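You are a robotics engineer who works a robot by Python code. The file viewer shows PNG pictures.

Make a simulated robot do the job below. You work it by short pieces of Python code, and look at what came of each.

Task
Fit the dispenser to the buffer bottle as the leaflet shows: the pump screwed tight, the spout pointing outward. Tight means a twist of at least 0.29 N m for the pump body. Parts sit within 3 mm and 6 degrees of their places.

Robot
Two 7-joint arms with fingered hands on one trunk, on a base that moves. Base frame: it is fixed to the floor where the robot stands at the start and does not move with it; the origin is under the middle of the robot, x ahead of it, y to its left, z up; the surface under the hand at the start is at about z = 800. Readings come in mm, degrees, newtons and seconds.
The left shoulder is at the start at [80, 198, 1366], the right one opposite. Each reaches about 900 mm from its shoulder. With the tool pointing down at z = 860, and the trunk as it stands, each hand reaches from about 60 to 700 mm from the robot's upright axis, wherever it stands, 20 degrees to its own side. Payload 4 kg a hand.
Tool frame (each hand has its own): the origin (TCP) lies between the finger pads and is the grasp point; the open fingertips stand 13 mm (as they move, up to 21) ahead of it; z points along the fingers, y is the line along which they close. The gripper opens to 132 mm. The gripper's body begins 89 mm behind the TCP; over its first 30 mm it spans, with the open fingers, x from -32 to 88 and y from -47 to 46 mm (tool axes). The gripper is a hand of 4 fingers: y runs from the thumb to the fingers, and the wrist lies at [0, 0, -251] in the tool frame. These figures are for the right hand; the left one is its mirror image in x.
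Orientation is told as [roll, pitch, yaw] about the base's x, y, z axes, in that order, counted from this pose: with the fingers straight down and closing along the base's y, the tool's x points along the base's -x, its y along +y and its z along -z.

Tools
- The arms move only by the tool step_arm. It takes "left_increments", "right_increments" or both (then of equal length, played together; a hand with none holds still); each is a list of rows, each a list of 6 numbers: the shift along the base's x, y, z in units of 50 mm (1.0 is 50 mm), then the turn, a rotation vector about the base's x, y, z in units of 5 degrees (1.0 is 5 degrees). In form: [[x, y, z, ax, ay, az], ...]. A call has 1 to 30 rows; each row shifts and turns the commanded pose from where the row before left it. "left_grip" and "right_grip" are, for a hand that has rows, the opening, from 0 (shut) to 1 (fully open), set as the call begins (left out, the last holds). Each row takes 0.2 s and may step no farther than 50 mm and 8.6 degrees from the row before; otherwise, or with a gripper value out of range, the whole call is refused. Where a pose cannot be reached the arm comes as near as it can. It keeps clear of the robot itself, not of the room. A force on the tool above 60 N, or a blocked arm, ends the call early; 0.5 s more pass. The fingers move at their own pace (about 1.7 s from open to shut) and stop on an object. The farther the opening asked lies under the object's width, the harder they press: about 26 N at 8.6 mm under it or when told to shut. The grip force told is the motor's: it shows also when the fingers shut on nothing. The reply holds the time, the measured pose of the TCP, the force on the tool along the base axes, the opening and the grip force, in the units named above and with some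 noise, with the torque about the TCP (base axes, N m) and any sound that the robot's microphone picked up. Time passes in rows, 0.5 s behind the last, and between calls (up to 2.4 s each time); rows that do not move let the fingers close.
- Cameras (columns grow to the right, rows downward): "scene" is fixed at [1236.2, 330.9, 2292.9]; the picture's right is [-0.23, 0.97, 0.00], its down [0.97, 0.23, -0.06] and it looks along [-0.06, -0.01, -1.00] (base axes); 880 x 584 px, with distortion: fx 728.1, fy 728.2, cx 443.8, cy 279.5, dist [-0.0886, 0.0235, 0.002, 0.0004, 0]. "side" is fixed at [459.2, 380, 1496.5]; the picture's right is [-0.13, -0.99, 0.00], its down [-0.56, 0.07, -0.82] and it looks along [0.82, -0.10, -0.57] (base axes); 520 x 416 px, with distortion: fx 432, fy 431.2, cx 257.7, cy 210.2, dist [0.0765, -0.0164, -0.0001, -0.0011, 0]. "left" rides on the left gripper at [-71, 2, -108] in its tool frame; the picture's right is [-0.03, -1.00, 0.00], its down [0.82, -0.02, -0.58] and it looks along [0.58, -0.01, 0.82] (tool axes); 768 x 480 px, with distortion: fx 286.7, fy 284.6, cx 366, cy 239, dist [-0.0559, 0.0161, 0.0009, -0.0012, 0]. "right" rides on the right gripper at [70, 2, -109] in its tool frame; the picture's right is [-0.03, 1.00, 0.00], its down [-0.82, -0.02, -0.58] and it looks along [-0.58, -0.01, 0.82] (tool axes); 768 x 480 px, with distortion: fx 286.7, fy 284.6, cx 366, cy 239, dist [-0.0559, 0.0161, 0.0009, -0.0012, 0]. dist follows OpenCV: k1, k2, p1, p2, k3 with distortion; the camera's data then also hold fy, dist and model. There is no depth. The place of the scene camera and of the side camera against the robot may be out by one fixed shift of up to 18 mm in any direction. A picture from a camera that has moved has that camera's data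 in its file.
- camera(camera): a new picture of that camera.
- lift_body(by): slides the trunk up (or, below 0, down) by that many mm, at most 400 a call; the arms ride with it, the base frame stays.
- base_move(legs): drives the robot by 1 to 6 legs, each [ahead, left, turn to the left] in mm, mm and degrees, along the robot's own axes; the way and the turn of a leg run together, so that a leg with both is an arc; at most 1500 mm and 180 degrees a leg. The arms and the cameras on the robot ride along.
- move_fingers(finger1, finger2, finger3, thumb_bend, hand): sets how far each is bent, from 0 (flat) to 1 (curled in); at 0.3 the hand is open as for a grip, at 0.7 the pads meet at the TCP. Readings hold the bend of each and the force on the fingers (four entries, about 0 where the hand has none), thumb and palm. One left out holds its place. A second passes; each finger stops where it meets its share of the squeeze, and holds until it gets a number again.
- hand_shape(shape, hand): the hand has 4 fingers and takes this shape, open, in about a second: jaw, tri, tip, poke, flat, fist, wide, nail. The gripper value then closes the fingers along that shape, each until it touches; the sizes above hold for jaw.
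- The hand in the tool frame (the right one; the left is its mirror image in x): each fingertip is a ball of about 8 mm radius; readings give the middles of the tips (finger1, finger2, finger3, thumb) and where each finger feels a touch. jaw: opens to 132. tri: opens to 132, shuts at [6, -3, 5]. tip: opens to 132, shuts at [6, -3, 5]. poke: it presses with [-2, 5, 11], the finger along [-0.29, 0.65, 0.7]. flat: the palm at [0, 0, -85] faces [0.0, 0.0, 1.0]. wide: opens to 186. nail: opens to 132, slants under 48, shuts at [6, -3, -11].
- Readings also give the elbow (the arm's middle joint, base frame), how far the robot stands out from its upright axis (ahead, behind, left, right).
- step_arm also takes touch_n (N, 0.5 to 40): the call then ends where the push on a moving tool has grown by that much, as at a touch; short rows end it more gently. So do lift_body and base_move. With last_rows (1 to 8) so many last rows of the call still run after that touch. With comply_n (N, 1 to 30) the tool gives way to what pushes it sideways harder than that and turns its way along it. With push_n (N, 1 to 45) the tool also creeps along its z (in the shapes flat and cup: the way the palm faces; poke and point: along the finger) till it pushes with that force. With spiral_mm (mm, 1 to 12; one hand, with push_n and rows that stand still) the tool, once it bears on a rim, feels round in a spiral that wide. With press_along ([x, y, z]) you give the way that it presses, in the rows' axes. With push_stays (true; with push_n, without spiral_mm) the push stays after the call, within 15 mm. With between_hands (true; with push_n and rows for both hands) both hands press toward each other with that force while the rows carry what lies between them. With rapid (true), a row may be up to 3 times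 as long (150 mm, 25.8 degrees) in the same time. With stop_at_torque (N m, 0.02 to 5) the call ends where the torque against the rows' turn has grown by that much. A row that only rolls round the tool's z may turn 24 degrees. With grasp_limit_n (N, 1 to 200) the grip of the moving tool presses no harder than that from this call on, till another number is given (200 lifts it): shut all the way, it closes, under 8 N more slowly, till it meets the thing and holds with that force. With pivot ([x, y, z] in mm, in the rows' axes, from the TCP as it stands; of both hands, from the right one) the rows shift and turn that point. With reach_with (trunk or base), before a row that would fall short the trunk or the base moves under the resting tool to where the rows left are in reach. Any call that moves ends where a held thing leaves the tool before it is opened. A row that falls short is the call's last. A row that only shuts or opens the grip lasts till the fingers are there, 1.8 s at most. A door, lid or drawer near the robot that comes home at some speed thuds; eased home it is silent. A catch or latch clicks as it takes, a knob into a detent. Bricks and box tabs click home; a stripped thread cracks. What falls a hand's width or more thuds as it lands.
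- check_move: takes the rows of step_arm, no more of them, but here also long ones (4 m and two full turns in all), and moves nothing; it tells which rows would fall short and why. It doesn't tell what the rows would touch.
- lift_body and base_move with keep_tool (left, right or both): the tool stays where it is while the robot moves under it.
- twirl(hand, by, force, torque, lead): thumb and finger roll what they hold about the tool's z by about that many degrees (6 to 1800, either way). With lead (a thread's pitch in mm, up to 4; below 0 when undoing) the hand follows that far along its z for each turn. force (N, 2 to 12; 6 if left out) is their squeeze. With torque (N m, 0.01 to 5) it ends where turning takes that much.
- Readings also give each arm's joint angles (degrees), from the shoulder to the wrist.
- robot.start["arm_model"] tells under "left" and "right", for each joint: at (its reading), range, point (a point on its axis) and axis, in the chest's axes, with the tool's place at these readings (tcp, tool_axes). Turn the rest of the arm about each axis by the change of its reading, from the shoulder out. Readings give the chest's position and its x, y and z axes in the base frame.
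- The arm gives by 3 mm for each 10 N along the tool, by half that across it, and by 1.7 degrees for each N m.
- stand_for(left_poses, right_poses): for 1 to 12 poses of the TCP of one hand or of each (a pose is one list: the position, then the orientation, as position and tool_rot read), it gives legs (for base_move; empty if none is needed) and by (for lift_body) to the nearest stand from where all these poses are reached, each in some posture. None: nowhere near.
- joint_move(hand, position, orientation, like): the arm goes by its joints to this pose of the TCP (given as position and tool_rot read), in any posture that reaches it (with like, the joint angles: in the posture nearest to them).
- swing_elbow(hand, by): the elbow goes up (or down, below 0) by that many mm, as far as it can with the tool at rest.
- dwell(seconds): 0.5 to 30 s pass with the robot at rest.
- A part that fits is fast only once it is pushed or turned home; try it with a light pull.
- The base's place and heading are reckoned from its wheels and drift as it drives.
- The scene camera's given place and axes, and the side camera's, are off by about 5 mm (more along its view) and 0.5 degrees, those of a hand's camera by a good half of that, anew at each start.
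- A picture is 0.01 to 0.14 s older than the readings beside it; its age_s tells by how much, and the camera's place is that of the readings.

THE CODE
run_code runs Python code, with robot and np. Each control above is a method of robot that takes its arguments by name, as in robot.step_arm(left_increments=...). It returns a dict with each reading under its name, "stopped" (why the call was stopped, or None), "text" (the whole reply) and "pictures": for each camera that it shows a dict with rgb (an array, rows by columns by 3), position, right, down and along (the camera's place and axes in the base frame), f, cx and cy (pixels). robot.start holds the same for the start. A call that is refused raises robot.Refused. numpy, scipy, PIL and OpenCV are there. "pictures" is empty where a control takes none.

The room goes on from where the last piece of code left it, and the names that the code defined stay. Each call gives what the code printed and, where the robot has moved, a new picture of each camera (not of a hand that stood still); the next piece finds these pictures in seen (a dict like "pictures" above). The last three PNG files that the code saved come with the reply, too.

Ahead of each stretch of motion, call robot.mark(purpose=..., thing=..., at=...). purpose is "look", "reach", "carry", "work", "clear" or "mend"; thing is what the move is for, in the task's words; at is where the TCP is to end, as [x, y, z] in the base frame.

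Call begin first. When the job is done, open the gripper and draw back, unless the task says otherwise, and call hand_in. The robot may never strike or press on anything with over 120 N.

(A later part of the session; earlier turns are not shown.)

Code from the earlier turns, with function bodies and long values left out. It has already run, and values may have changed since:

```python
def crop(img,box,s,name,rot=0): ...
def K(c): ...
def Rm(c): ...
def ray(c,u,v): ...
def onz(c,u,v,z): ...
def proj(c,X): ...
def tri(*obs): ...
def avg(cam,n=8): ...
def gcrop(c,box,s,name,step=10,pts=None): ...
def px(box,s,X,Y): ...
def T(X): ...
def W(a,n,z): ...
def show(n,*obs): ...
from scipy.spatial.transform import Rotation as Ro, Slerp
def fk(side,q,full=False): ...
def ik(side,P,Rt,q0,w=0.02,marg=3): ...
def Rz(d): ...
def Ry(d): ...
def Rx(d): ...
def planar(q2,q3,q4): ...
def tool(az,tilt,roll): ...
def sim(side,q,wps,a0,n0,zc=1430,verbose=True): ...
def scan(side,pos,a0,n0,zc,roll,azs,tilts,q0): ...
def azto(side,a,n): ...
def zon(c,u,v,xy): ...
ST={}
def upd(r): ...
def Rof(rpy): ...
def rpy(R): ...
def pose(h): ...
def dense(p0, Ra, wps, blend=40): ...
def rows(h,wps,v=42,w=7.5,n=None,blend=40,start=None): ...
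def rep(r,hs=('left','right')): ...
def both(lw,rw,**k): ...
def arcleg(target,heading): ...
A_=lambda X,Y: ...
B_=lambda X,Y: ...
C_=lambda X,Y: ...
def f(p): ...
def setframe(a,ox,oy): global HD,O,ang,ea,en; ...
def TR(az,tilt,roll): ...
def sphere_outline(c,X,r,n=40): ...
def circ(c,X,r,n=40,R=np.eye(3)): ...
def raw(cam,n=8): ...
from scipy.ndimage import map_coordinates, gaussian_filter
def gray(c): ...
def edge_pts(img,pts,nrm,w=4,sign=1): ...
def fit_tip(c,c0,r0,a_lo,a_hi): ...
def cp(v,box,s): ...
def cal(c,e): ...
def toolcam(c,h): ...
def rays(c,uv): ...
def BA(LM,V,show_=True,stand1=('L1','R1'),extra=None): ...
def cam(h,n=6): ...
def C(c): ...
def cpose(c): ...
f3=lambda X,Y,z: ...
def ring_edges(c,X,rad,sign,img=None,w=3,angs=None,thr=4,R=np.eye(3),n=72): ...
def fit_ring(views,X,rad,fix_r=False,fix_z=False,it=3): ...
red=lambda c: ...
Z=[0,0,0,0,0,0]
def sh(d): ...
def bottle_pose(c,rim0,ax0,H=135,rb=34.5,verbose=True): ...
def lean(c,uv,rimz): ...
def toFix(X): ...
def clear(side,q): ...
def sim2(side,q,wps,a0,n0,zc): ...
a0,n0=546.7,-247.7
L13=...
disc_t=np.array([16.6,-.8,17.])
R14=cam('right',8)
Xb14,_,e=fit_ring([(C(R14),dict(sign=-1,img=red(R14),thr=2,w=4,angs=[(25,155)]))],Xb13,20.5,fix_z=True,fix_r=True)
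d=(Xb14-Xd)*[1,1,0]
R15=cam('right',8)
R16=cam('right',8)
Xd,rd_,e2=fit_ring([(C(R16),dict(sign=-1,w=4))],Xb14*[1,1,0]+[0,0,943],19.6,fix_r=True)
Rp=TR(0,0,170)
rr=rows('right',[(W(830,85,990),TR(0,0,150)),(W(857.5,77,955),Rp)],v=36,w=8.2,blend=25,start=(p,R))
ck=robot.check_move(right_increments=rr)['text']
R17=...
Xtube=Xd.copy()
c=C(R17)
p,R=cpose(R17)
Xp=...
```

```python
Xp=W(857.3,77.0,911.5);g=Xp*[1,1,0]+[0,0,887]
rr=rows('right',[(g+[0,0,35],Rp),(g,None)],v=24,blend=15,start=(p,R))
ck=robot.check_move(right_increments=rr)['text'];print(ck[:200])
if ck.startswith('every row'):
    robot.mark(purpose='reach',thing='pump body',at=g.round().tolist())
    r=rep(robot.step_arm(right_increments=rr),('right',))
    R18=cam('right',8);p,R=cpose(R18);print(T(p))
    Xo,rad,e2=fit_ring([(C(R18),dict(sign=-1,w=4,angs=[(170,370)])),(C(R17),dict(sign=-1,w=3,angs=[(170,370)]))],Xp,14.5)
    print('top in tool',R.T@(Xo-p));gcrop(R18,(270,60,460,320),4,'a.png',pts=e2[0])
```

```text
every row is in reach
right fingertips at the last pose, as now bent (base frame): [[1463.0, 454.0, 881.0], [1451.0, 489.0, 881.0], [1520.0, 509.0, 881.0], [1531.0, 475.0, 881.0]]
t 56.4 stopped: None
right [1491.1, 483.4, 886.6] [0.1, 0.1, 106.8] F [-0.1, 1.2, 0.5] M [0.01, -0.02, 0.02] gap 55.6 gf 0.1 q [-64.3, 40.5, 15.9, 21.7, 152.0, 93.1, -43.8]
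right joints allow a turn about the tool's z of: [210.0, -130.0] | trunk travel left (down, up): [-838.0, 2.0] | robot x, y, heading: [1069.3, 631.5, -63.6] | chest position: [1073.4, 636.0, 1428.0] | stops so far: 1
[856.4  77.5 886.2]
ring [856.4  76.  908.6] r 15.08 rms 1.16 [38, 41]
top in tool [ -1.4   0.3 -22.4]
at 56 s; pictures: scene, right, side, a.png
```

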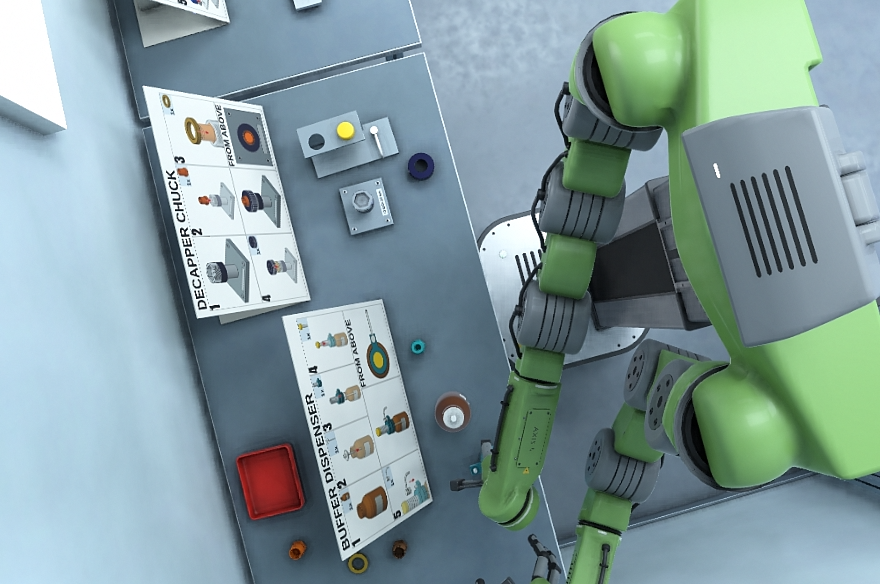

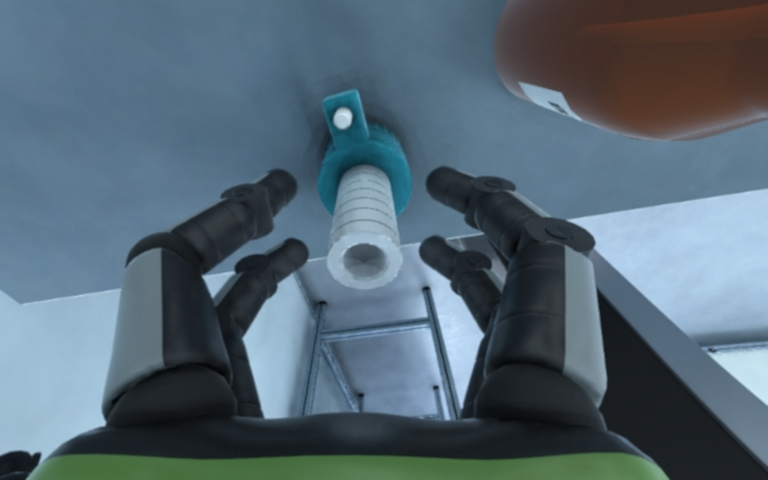

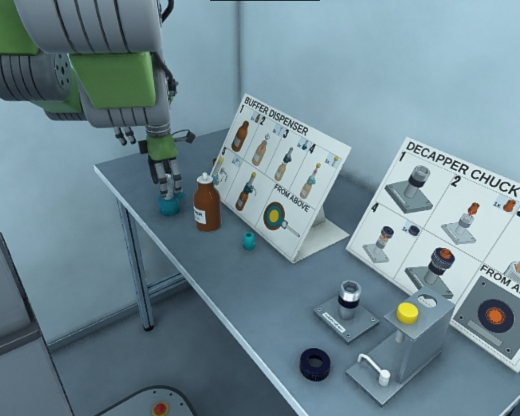

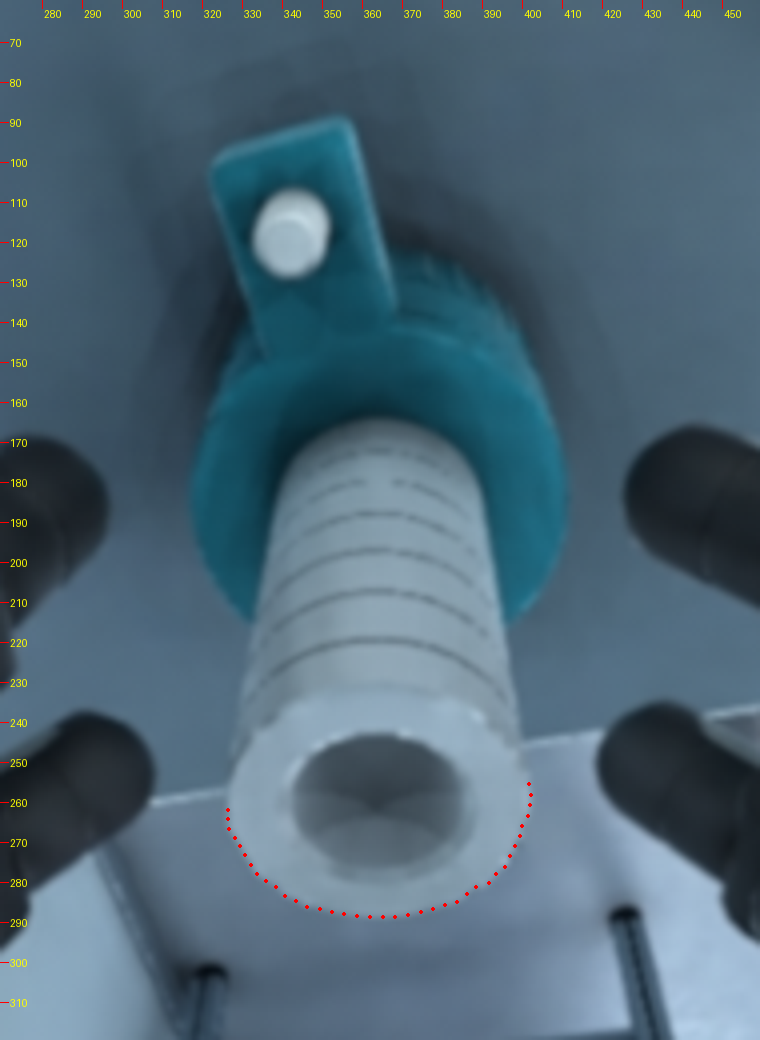

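```python
robot.mark(purpose='reach',thing='pump body',at=g.round().tolist())
r=rep(robot.step_arm(right_increments=[Z],right_grip=0),('right',))
print([(k,v) for k,v in r.items() if k.startswith('right') and('touch' in k or 'finger forces' in k or 'tips' in k)])
R19=cam('right',8);p,R=cpose(R19);print(T(p))
Xo,rad,e2=fit_ring([(C(R19),dict(sign=0,w=4,angs=[(170,370)]))],Xp,14.6,fix_r=True);print('top in tool',R.T@(Xo-p))
gcrop(R19,(270,60,460,320),4,'a.png',pts=e2[0])
B=Xtube*[1,1,0]
Rh=TR(-70,68,0);gh=B+[0,0,862]-5*Rh[:,2];hd_=Rh[:,2]*[1,1,0];hd_/=np.linalg.norm(hd_)
lw=[(gh-170*hd_+[0,0,55],TR(-68,48,0)),(gh-70*hd_+[0,0,8],Rh)]
rw=[(p+[0,0,110],TR(0,0,185)),(p+[0,0,172]+(B-p*[1,1,0])*.15,TR(0,0,205)),(B+[0,0,1062],TR(0,0,258))]
sim2('left',np.array(ST['left_joint angles']),[(str(i),T(p_),Rz(-HD)@R_) for i,(p_,R_) in enumerate(lw+[(gh,Rh)])],a0,n0,1427)
sim2('right',np.array(ST['right_joint angles']),[(str(i),T(p_),Rz(-HD)@R_) for i,(p_,R_) in enumerate(rw)],a0,n0,1427)
```

```text
t 58.7 stopped: None
right [1491.1, 483.5, 886.9] [0.0, 0.2, 106.8] F [0.2, -0.6, -0.8] M [0.01, 0.01, -0.01] gap 0.0 gf 26.0 q [-64.3, 40.3, 16.0, 21.8, 152.0, 93.1, -43.9]
right joints allow a turn about the tool's z of: [210.0, -130.0] | trunk travel left (down, up): [-838.0, 2.0] | robot x, y, heading: [1069.3, 631.5, -63.5] | chest position: [1073.3, 636.1, 1428.0] | stops so far: 1
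[('right_finger forces', [3.7, 6.3, 4.5, 0.0, 6.2, 0.0]), ('right_fingertips', [[18.2, 11.2, 5.4], [-17.9, 6.0, 6.2], [-18.0, -7.1, 4.8], [19.0, -5.8, 6.1]]), ('right_touch', [[13.8, 6.1, 5.1], [-14.6, 3.2, 5.5], [-13.7, -3.6, 4.3], [14.1, -3.9, 5.4]])]
[856.5  77.4 886.4]
ring [855.3  77.1 910.4] r 14.60 rms 0.29 [41]
top in tool [ -0.    1.2 -23.9]
0        [  63.  -19.   53.   51.  104. -154.   32.] err 0.0 (end 0.0) clear 59
1        [  55.   -8.   33.   41.  108. -142.   17.] err 0.0 (end 0.0) clear 60
2        [  45.  -14.   32.   49.  104. -127.   13.] err 0.0 (end 0.0) clear 66
0        [-64.  31.  41.  22. 142. 115. -69.] err 0.0 (end 0.0) clear 124
1        [-63.  26.  57.  17. 136. 125. -96.] err 0.0 (end 0.0) clear 121
2        [ -52.    5.   85.   10.  137.  124. -159.] err 0.0 (end 0.0) clear 115
at 59 s; pictures: scene, right, side, a.png
```

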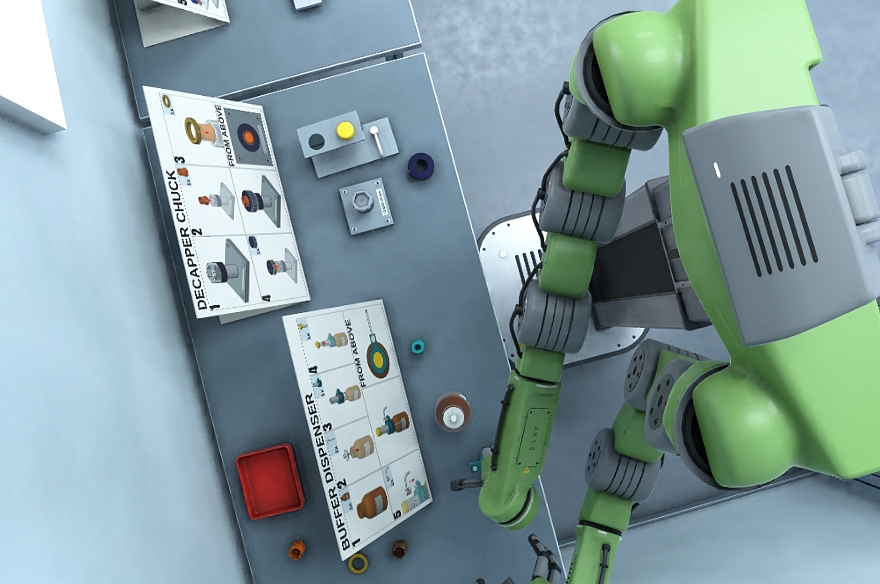

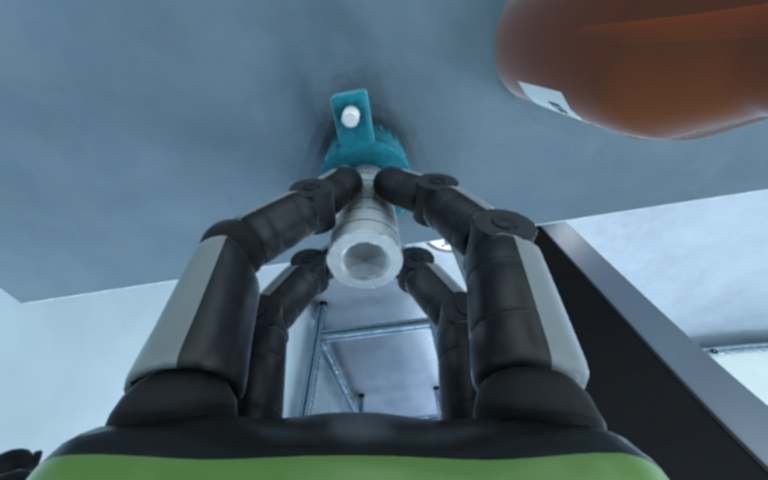

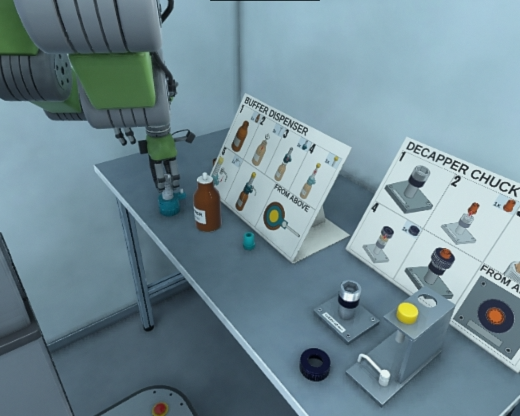

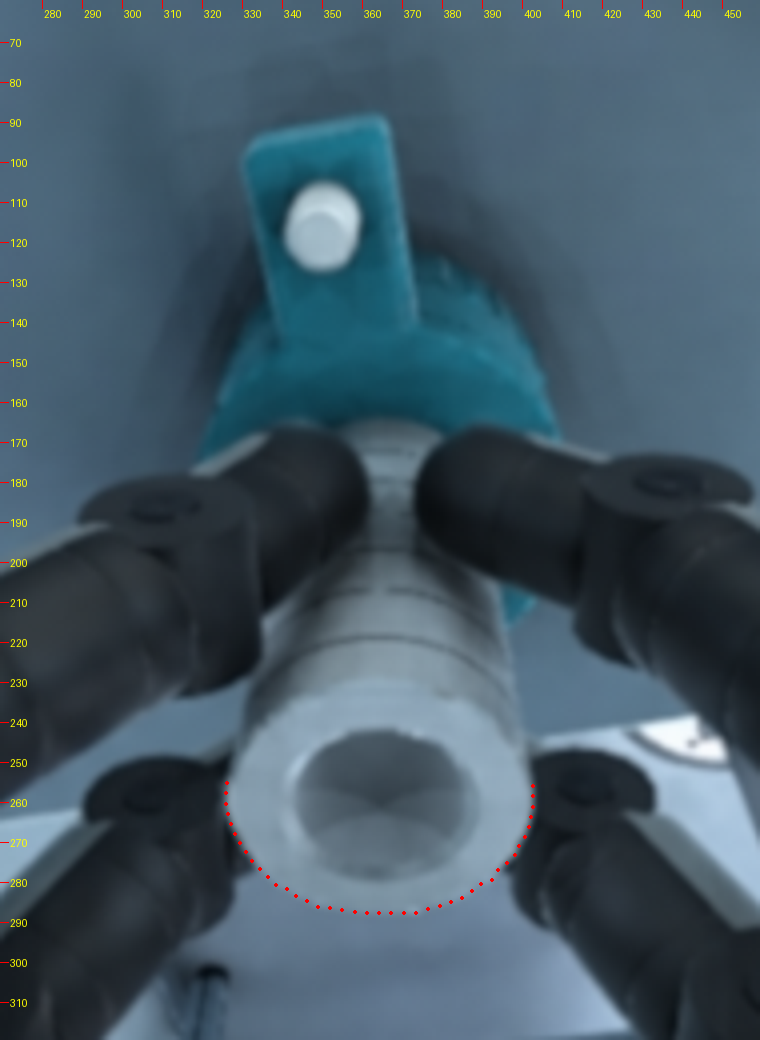

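```python
rr=rows('right',rw,v=30,w=7.5,blend=30,start=(p,R));l=rows('left',lw,v=32,w=6.5,blend=40,start=cpose(L13));print(len(rr),len(l))
d0=7;n=max(len(rr),d0+len(l));l=[Z]*d0+l;l+=[Z]*(n-len(l));rr+=[Z]*(n-len(rr))
cr=np.cumsum(np.array(rr)[:,:3]*50,0)+p;cl=np.cumsum(np.array(l)[:,:3]*50,0)+cpose(L13)[0]
for a_,b_ in zip(cr[::2],cl[::2]): print(T(a_).round(0),T(b_).round(0))
ck=robot.check_move(left_increments=l,right_increments=rr)['text'];print(ck[:200])
if ck.startswith('every row'):
    robot.mark(purpose='carry',thing='pump body (right hand); left hand to hold the buffer bottle',at=(B+[0,0,1062]).round().tolist())
    r=rep(robot.step_arm(left_increments=l,right_increments=rr))
    print([(k,v) for k,v in r.items() if k.startswith('right') and('touch' in k or 'finger forces' in k)])
    R20=cam('right',8);L20=cam('left',8);print(T(cpose(R20)[0]),T(cpose(L20)[0]),T(lw[-1][0]))
```

```text
15 9
[856.  77. 901.] [1023.   98.  971.]
[856.  77. 958.] [1023.   98.  971.]
[ 852.   80. 1013.] [1023.   98.  971.]
[ 838.   86. 1054.] [1023.   98.  971.]
[ 812.   98. 1059.] [982.  90. 954.]
[ 784.  111. 1060.] [927.  79. 930.]
[ 757.  123. 1061.] [872.  83. 905.]
[ 736.  133. 1062.] [820. 102. 878.]
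every row is in reach
left fingertips at the last pose, as now bent (base frame): [[1492.0, 383.0, 887.0], [1501.0, 394.0, 854.0], [1413.0, 477.0, 854.0], [1404.0, 467.0, 888.0]]
right fingertips at t
t 63.2 stopped: None
left [1456.6, 431.4, 873.3] [0.2, -68.1, -133.4] F [0.4, 0.1, -1.1] M [0.02, 0.01, 0.02] gap 104.3 gf 0.1 q [54.9, -11.2, 36.8, 40.3, 108.0, -140.2, 16.6]
right [1407.5, 378.5, 1062.2] [-0.1, 0.2, -165.4] F [0.5, -0.3, -1.0] M [0.04, 0.01, -0.01] gap 0.0 gf 25.7 q [-51.9, 3.8, 82.8, 15.5, 134.9, 127.5, -161.6]
left joints allow a turn about the tool's z of: [200.0, -170.0] | right joints allow a turn about the tool's z of: [360.0, -10.0] | trunk travel left (down, up): [-838.0, 2.0] | robot x, y, heading: [1069.3, 631.5, -63.6] | chest position: [1071.0, 635.0, 1427.9] | stops so far: 1
[('right_finger forces', [0.0, 0.1, 0.0, 0.0, 0.0, 0.0])]
[ 735.5  133.7 1061.6] [803.4 108.4 873.5] [806.5 107.1 871.9]
at 63 s; pictures: scene, right, left, side
```

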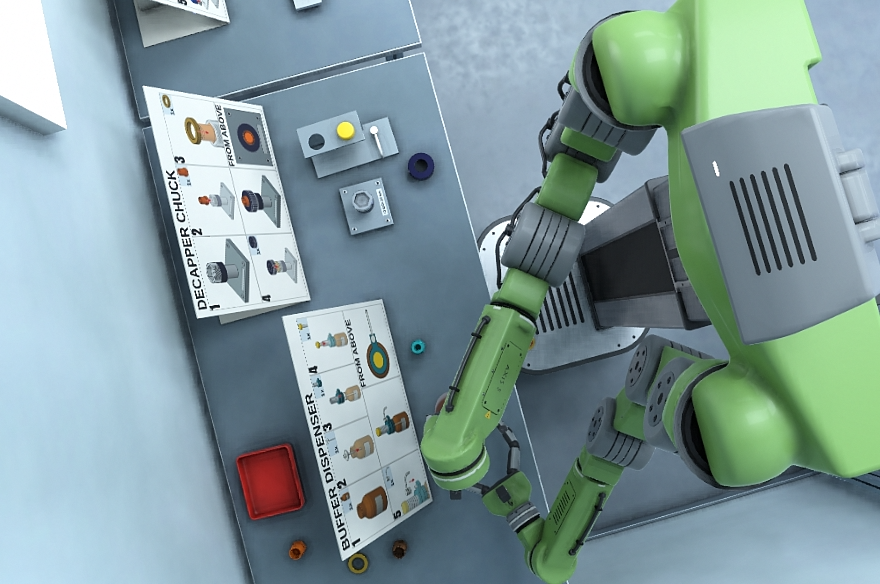

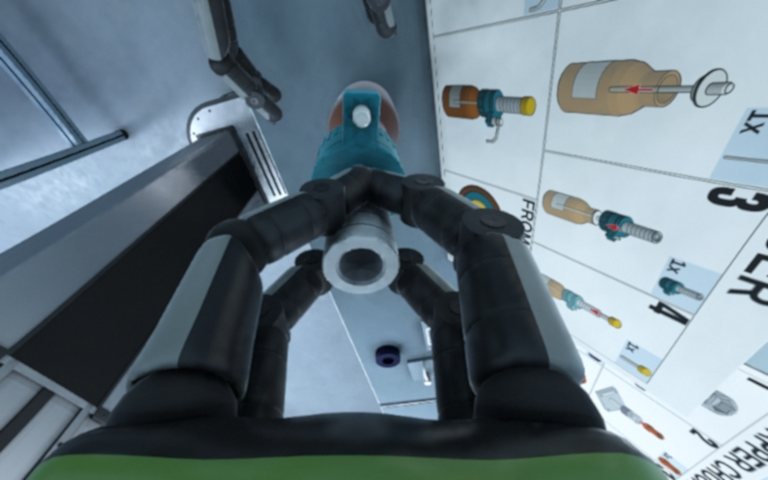

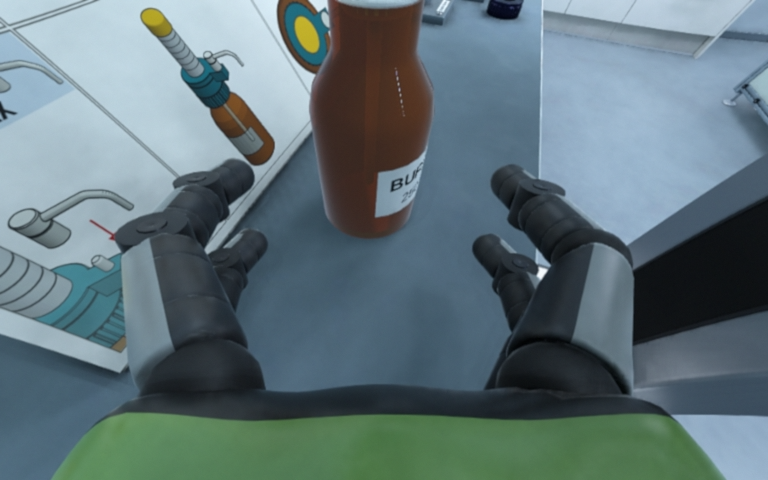

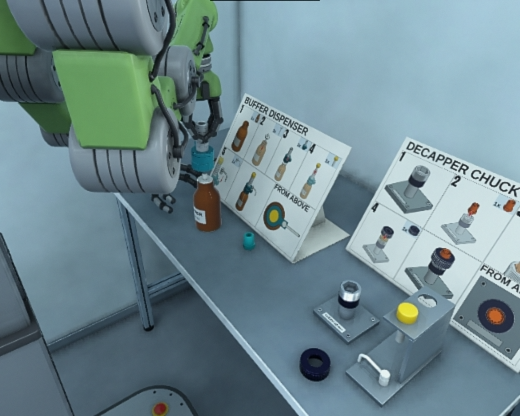

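```python
print(r['text'])
p,R=cpose(R20)
Xo,rad,e2=fit_ring([(C(R20),dict(sign=-1,w=6,angs=[(200,340)]))],p+R@np.array([0,0,-23]),14.6,fix_r=True);print('top in tool',R.T@(Xo-p))
im=np.hstack([R19['rgb'][60:320,270:460],R20['rgb'][60:320,270:460]]);gcrop((255*(im/255.)**.7),(0,0,380,260),3.8,'a.png')
S20=avg('side',4);gcrop((255*(S20['rgb']/255.)**.7),(160,80,250,240),6,'b.png')
SC20=avg('scene',3);gcrop(SC20,(400,380,620,584),5,'c.png')
```

```text
clock: 63.2
left_position: [1456.6, 431.4, 873.3]
left_tool_rot: [0.2, -68.1, -133.4]
left_contact_force: [0.4, 0.1, -1.1]
left_ft_torque: [0.02, 0.01, 0.02]
left_finger_gap: 104.3
left_gripper_force: 0.1
left_shape: jaw
left_bend: [0.38, 0.38, 0.38, 0.39]
left_finger forces: [0.0, 0.0, 0.0, 0.1, 0.0, 0.1]
left_fingertips: [[-17.7, 60.2, 5.6], [17.8, 60.3, 4.9], [18.3, -61.1, 5.3], [-19.6, -60.4, 4.8]]
left_joint angles: [54.9, -11.2, 36.8, 40.3, 108.0, -140.2, 16.6]
left_elbow: [1355.4, 642.7, 1126.9]
right_position: [1407.5, 378.5, 1062.2]
right_tool_rot: [-0.1, 0.2, -165.4]
right_contact_force: [0.5, -0.3, -1.0]
right_ft_torque: [0.04, 0.01, -0.01]
right_finger_gap: 0.0
right_gripper_force: 25.7
right_shape: jaw
right_bend: [0.72, 0.73, 0.72, 0.73]
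right_finger forces: [0.0, 0.1, 0.0, 0.0, 0.0, 0.0]
right_fingertips: [[18.3, 4.7, 2.6], [-18.0, 1.5, 3.6], [-18.1, -5.1, 2.9], [19.9, -1.5, 1.6]]
right_joint angles: [-51.9, 3.8, 82.8, 15.5, 134.9, 127.5, -161.6]
right_elbow: [1102.1, 438.9, 1283.4]
left joints allow a turn about the tool's z of: [200.0, -170.0]
right joints allow a turn about the tool's z of: [360.0, -10.0]
trunk travel left (down, up): [-838.0, 2.0]
robot x, y, heading: [1069.3, 631.5, -63.6]
stands out: [438.0, 275.0, 527.0, 291.0]
chest position: [1071.0, 635.0, 1427.9]
chest axes: [[0.4454, -0.8953, -0.0015], [0.8953, 0.4454, -0.0016], [0.0021, -0.0006, 1.0]]
stops so far: 1
ring [ 735.8  133.2 1088.8] r 14.60 rms 0.26 [32]
top in tool [  0.3  -0.7 -27.2]
at 63 s; pictures: a.png, b.png, c.png
```

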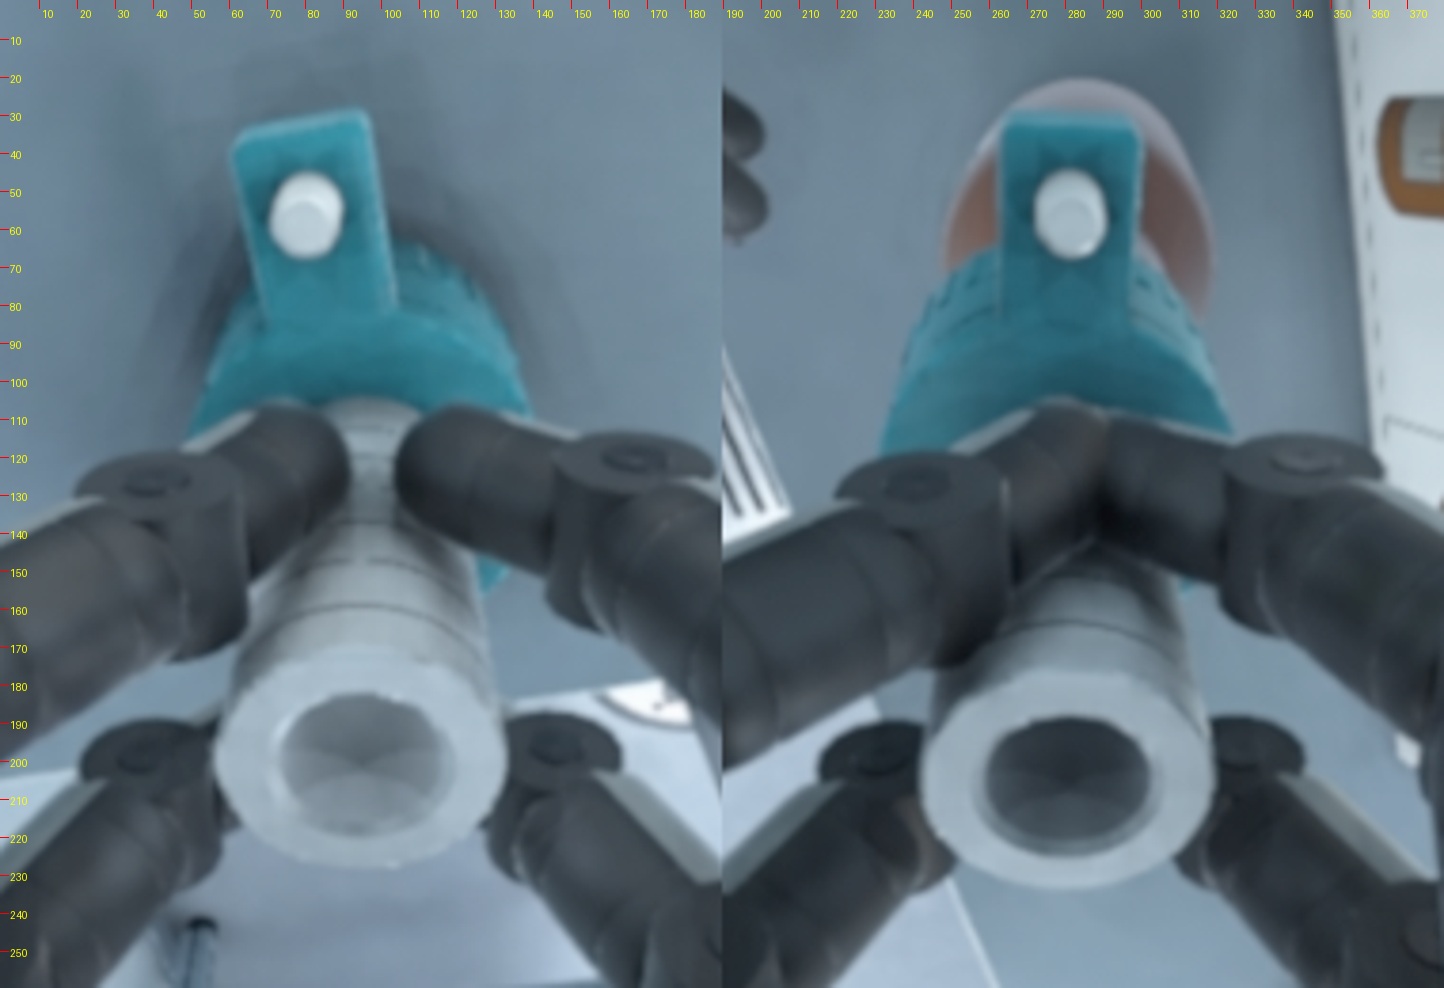

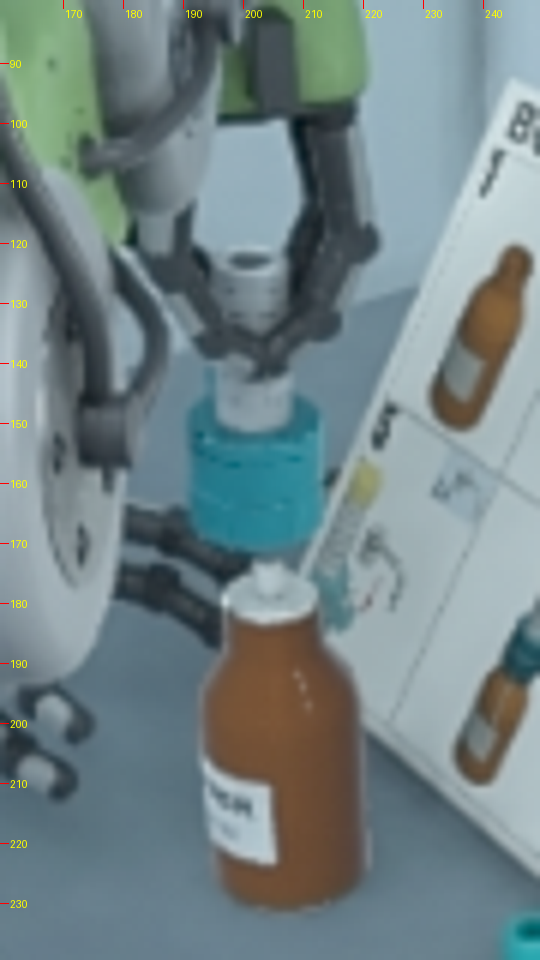

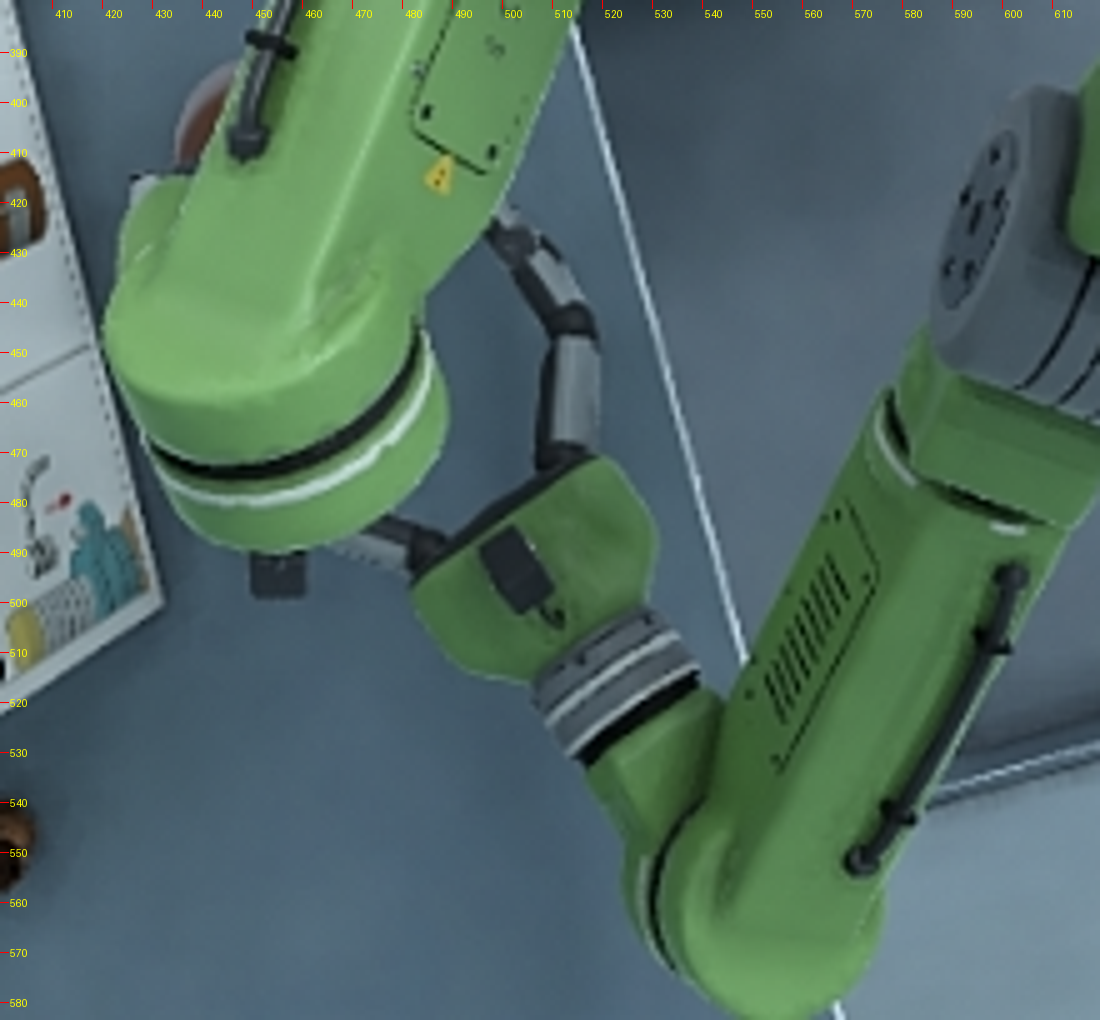

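```python
def teal(c): 
    x=c['rgb'].astype(float);return gaussian_filter((x[:,:,1]+x[:,:,2])/2/(x[:,:,0]+8)*50,.6)
def hedges(img,row,xl,xr,w=7,sl=1,sr=-1):
    e=edge_pts(img,[np.array([xl,row]),np.array([xr,row])],[np.array([1.,0])]*2,w=w,sign=0);return e
def ytool(c,u,v,z):
    p,R=cpose(c);o,d=ray(C(c),u,v);o=R.T@(o-p);d=R.T@d;return o+d*(z-o[2])/d[2]
for nm,c,xl,xr in (('R18',R18,323,405),('R19',R19,323,405),('R20',R20,318,400)):
    for row in (146,152,158,164):
        k=(row-155)*.3;e=hedges(teal(c),row,xl-k,xr+k);print(nm,row,e[:,0].round(1),e[:,2].round(0),'mid',e[:,0].mean().round(1),ytool(c,e[:,0].mean(),row,70))
# bottle in left camera
c=C(L20)
for row in (90,110,130,160,190):
    wd=61-(row-100)*.17;e=hedges(red(L20),row,372-wd,372+wd,w=9)
    o,d1=ray(c,*e[0,:2]);o,d2=ray(c,*e[1,:2]);print(row,e[:,0].round(1),e[:,2].round(0))
pts=np.vstack([circ(c,B+[0,0,z],rad,n=60) for z,rad in ((800,34.6),(888,35),(916,20.5),(940,20.5))])
gcrop(L20,(290,0,460,250),4.5,'a.png',pts=pts)
for az,t in ((-62,82),(-55,82),(-62,85)):
    Rh=TR(az,t,0);gh=B+[0,0,850]-5*Rh[:,2]
    sim2('left',np.array(ST['left_joint angles']),[('hold',T(gh),Rz(-HD)@Rh)],a0,n0,1428)
```

```text
R18 146 [327.5 401.8] [13. 11.] mid 364.6 [15.4  1.  70. ]
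R18 152 [329.3 404.1] [13.  8.] mid 366.7 [11.6  2.2 70. ]
R18 158 [323.9 400.7] [15. 17.] mid 362.3 [ 7.7 -0.7 70. ]
R18 164 [323.  405.5] [21. 23.] mid 364.2 [ 3.7  0.4 70. ]
R19 146 [327.7 402.8] [15. 14.] mid 365.2 [15.4  1.3 70. ]
R19 152 [325.2 405.2] [13.  8.] mid 365.2 [11.6  1.2 70. ]
R19 158 [327.4 403.9] [20. 12.] mid 365.6 [ 7.7  1.4 70. ]
R19 164 [323.4 406. ] [22. 22.] mid 364.7 [ 3.7  0.7 70. ]
R20 146 [320.2 394.1] [12.  7.] mid 357.2 [15.5 -3.7 70. ]
R20 152 [317.7 398.2] [10.  4.] mid 357.9 [11.7 -3.3 70. ]
R20 158 [320.7 394.6] [10. 20.] mid 357.6 [ 7.8 -3.7 70. ]
R20 164 [316.1 398.8] [20. 22.] mid 357.4 [ 3.8 -4.  70. ]
90 [311.6 433.3] [10. 12.]
110 [309.6 434.3] [ 9. 10.]
130 [313.5 430. ] [ 7. 11.]
160 [316.9 413.8] [ 8. 10.]
190 [322.3 409.3] [7. 2.]
hold     [  50.   -4.   21.   32.  114. -126.    1.] err 0.0 (end 0.0) clear 72
hold     [  53.  -11.   24.   38.  114. -121.   -0.] err 0.0 (end 0.0) clear 69
hold     [  51.    1.   16.   28.  116. -128.   -2.] err 0.0 (end 0.0) clear 73
at 63 s; pictures: a.png
```

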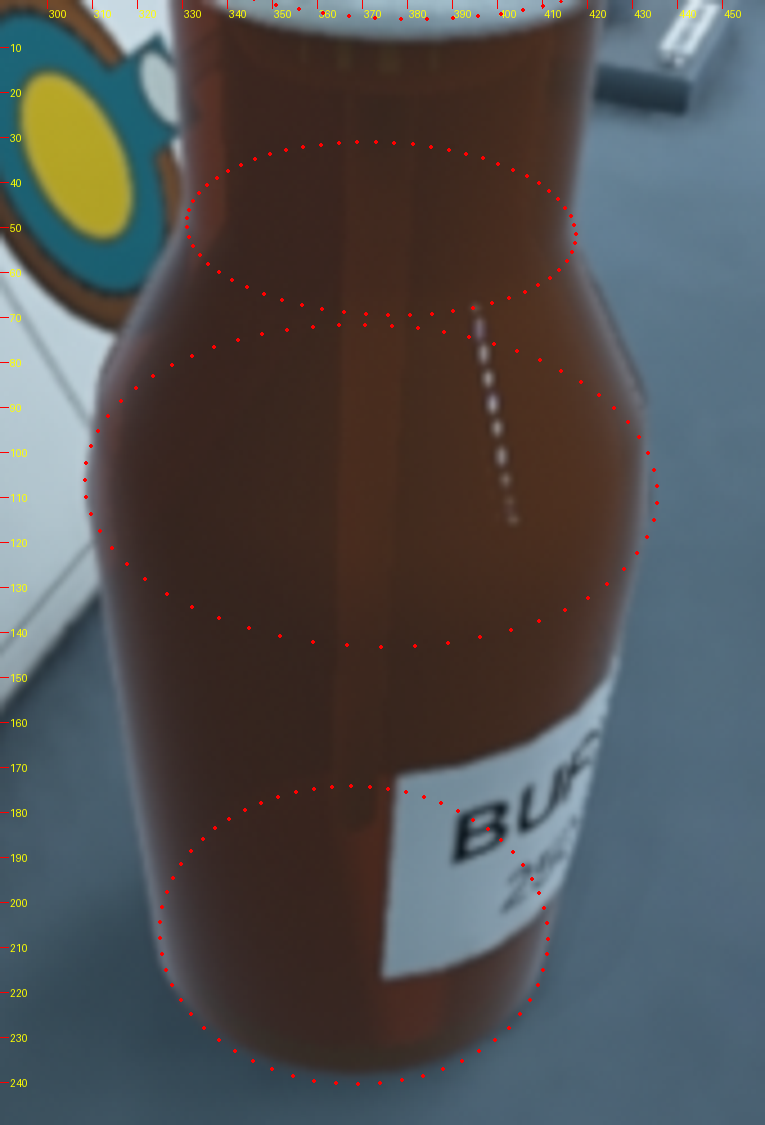

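```python
Rh=TR(-60,82,0);gh=B+[0,0,850]-5*Rh[:,2];hd_=Rh[:,2]*[1,1,0];hd_/=np.linalg.norm(hd_)
l=rows('left',[(gh-35*hd_+[0,0,4],TR(-62,79,0)),(gh,Rh)],v=18,w=4,blend=20,start=cpose(L20))
p,R=cpose(R20)
top_t=np.array([.3,-.7,-27.2]);ax_t=np.array([0,-3/89,1.]);ax_t/=np.linalg.norm(ax_t);mouth_t=top_t+111*ax_t
rv=np.cross(R@ax_t,[0,0,-1.]);Rs=Ro.from_rotvec(rv).as_matrix()@R
ps=B+[0,0,972]-Rs@mouth_t;print(T(ps),rpy(Rs),np.degrees(rv))
rr=rows('right',[(ps,Rs)],n=4,start=(p,R));rr+=[Z]*(len(l)-4)
ck=robot.check_move(left_increments=l,right_increments=rr)['text'];print(len(l),ck[:200])
if ck.startswith('every row'):
    robot.mark(purpose='reach',thing='buffer bottle (to hold it)',at=gh.round().tolist())
    r=rep(robot.step_arm(left_increments=l,right_increments=rr))
    R21=cam('right',8);L21=cam('left',8);print(T(cpose(R21)[0]),T(cpose(L21)[0]),T(gh))
    pl,Rl=cpose(L21);print('bottle axis in left tool',Rl.T@(B+[0,0,pl[2]]-pl))
    c=C(L21);pts=np.vstack([circ(c,B+[0,0,z],rad,n=60) for z,rad in ((800,34.6),(888,35),(916,20.5),(940,20.5))])
    gcrop(L21,(200,0,540,400),2.8,'a.png',pts=pts,step=20)
```

```text
[ 735.8  134.1 1055.8] [   1.9    0.  -165.3] [-2.1 -0.4 -0. ]
7 every row is in reach
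left fingertips at the last pose, as now bent (base frame): [[1455.0, 346.0, 867.0], [1459.0, 351.0, 831.0], [1358.0, 417.0, 831.0], [1355.0, 413.0, 868.0]]
right fingertips at t
t 65.0 stopped: None
left [1411.0, 387.9, 848.6] [-1.0, -82.2, -122.5] F [0.9, 1.0, -1.1] M [0.0, -0.04, 0.0] gap 104.3 gf 0.1 q [51.2, -6.4, 22.3, 33.9, 114.2, -125.5, 0.6]
right [1408.2, 378.8, 1056.5] [1.9, -0.2, -165.4] F [0.1, -0.5, -1.1] M [0.0, 0.0, 0.03] gap 0.0 gf 26.1 q [-53.0, 3.1, 82.2, 16.3, 133.8, 125.9, -160.0]
left joints allow a turn about the tool's z of: [170.0, -180.0] | right joints allow a turn about the tool's z of: [360.0, -10.0] | trunk travel left (down, up): [-838.0, 2.0] | robot x, y, heading: [1069.3, 631.5, -63.5] | chest position: [1070.9, 635.0, 1427.9] | stops so far: 1
[ 736.5  133.8 1054.9] [741.3 129.  848.9] [740.7 130.1 850.7]
bottle axis in left tool [-0.8  0.7  6. ]
at 65 s; pictures: scene, right, left, side, a.png
```

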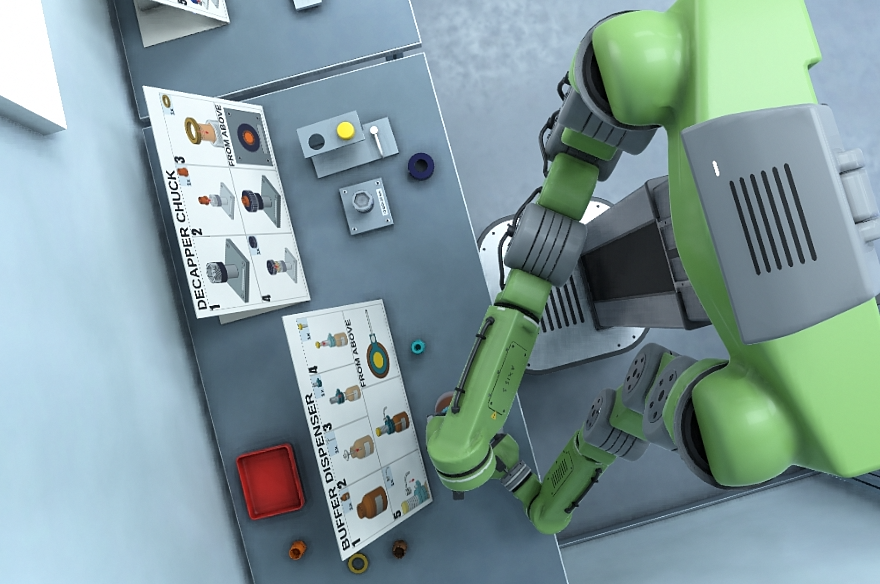

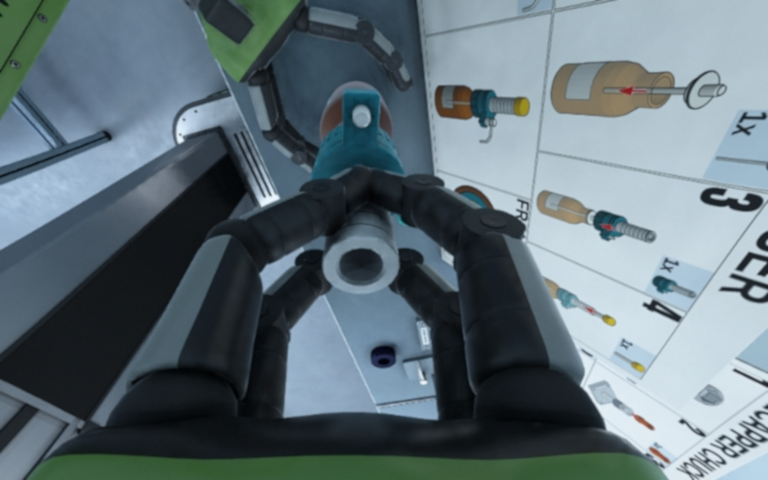

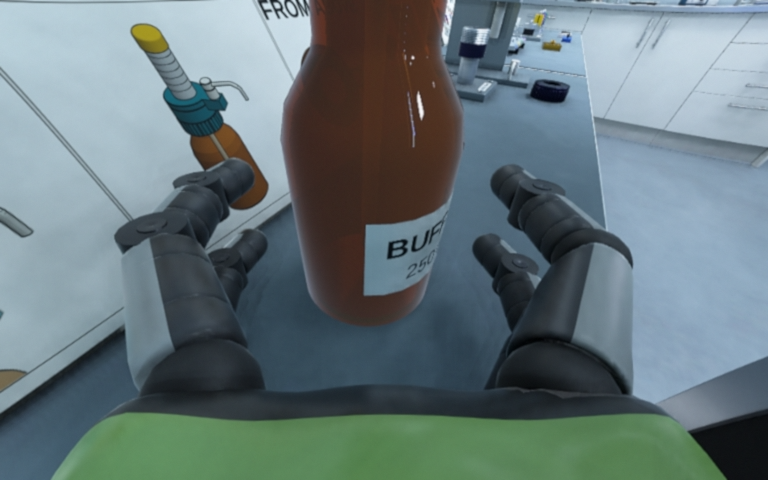

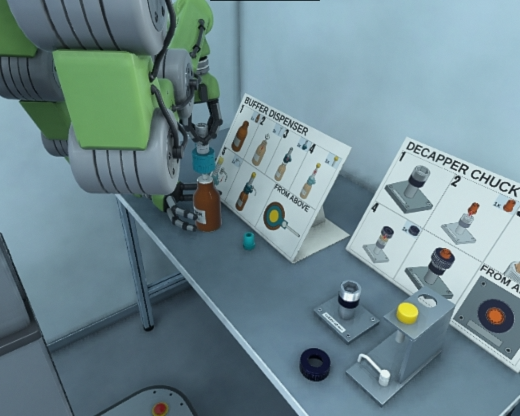

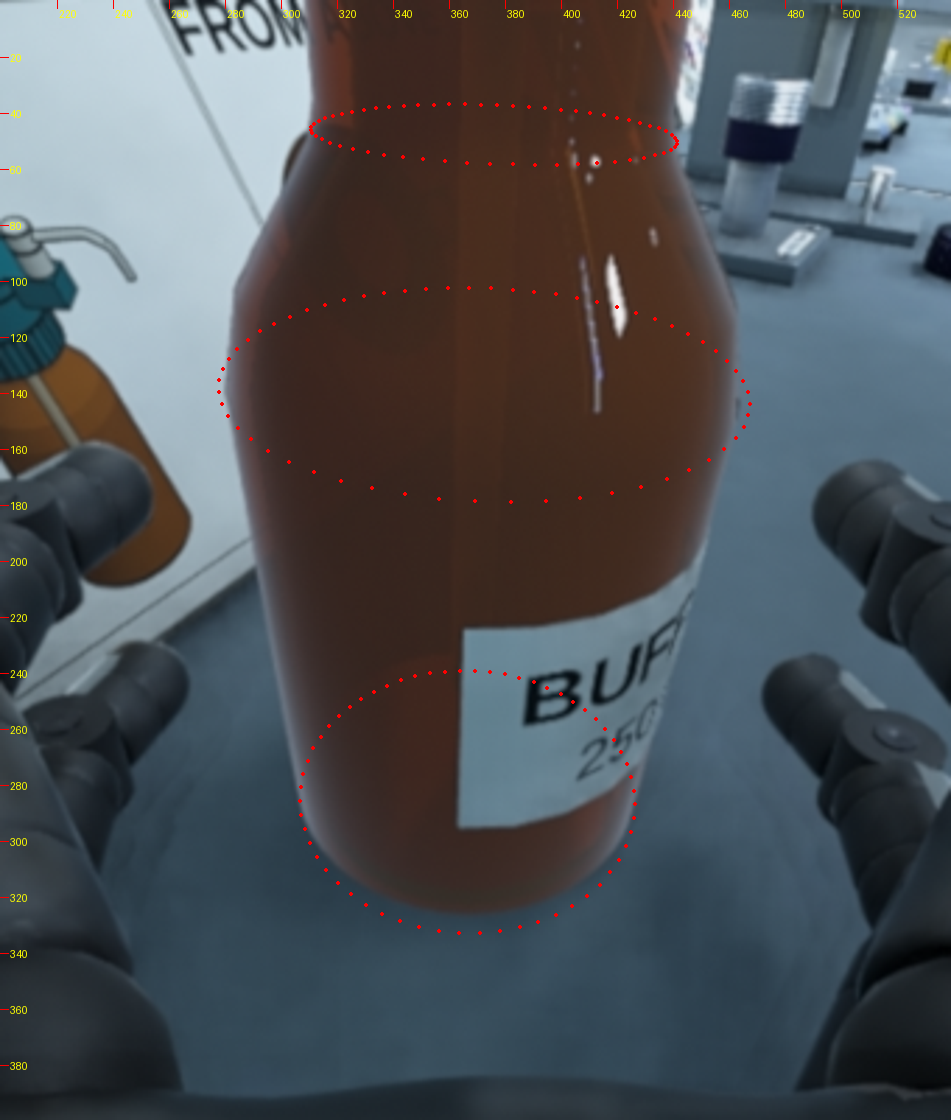

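```python
robot.mark(purpose='reach',thing='buffer bottle (to hold it)',at=gh.round().tolist())
r=rep(robot.step_arm(left_increments=[Z],left_grip=0,grasp_limit_n=200),('left',))
print([(k,v) for k,v in r.items() if k.startswith('left') and('touch' in k or 'finger forces' in k or 'tips' in k)])
L22=cam('left',8);R22=cam('right',8);print(T(cpose(L22)[0]),T(cpose(R22)[0]))
def axis_from_sil(c,rows_,img=None):
    out=[]
    for row,xl,xr,rad in rows_:
        e=hedges(gaussian_filter(gray(c),.6) if img is None else img,row,xl,xr,w=6);out.append((row,e[0,0].round(1),e[1,0].round(1),e[:,0].mean().round(1),(e[1,0]-e[0,0]).round(1)))
    return np.array(out)
rw_=[(15,310,442,20.5),(30,311,441,20.5),(110,282,461,0),(125,281,461,0),(280,306,427,0)]
print(axis_from_sil(L21,rw_));print(axis_from_sil(L22,rw_))
im=np.hstack([L21['rgb'][0:340,260:480],L22['rgb'][0:340,260:480]]);gcrop((255*(im/255.)**.7),(0,0,440,340),3,'a.png',step=20)
S22=avg('side',8);gcrop((255*(S22['rgb']/255.)**.7),(170,115,240,240),8,'b.png')
```

```text
t 67.3 stopped: None
left [1411.1, 387.8, 848.5] [-0.7, -82.1, -122.8] F [1.1, -0.9, 0.6] M [0.04, -0.09, 0.0] gap 61.6 gf 26.2 q [51.2, -6.5, 22.4, 34.0, 114.1, -125.4, 0.6]
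left joints allow a turn about the tool's z of: [170.0, -180.0] | trunk travel left (down, up): [-838.0, 2.0] | robot x, y, heading: [1069.3, 631.5, -63.6] | chest position: [1071.0, 634.8, 1427.9] | stops so far: 1
[('left_finger forces', [19.0, 18.9, 18.6, 0.0, 19.5, 0.1]), ('left_fingertips', [[-17.6, 38.6, 4.7], [18.6, 38.2, 4.8], [17.5, -38.8, 4.5], [-18.7, -38.6, 5.1]]), ('left_touch', [[-18.6, 33.7, 5.7], [17.6, 33.9, 4.9], [18.0, -34.8, 6.4], [-19.2, -34.6, 3.1]])]
[741.4 129.1 848.8] [ 736.4  134.1 1054.9]
[[ 15.  309.9 446.2 378.  136.3]
 [ 30.  310.7 442.2 376.4 131.5]
 [110.  282.7 463.6 373.2 180.9]
 [125.  280.9 461.4 371.2 180.5]
 [280.  305.4 428.2 366.8 122.8]]
[[ 15.  310.8 446.6 378.7 135.8]
 [ 30.  312.5 444.1 378.3 131.6]
 [110.  284.2 462.1 373.2 177.9]
 [125.  282.6 463.2 372.9 180.6]
 [280.  306.6 429.3 367.9 122.7]]
at 67 s; pictures: scene, left, side, a.png, b.png
```

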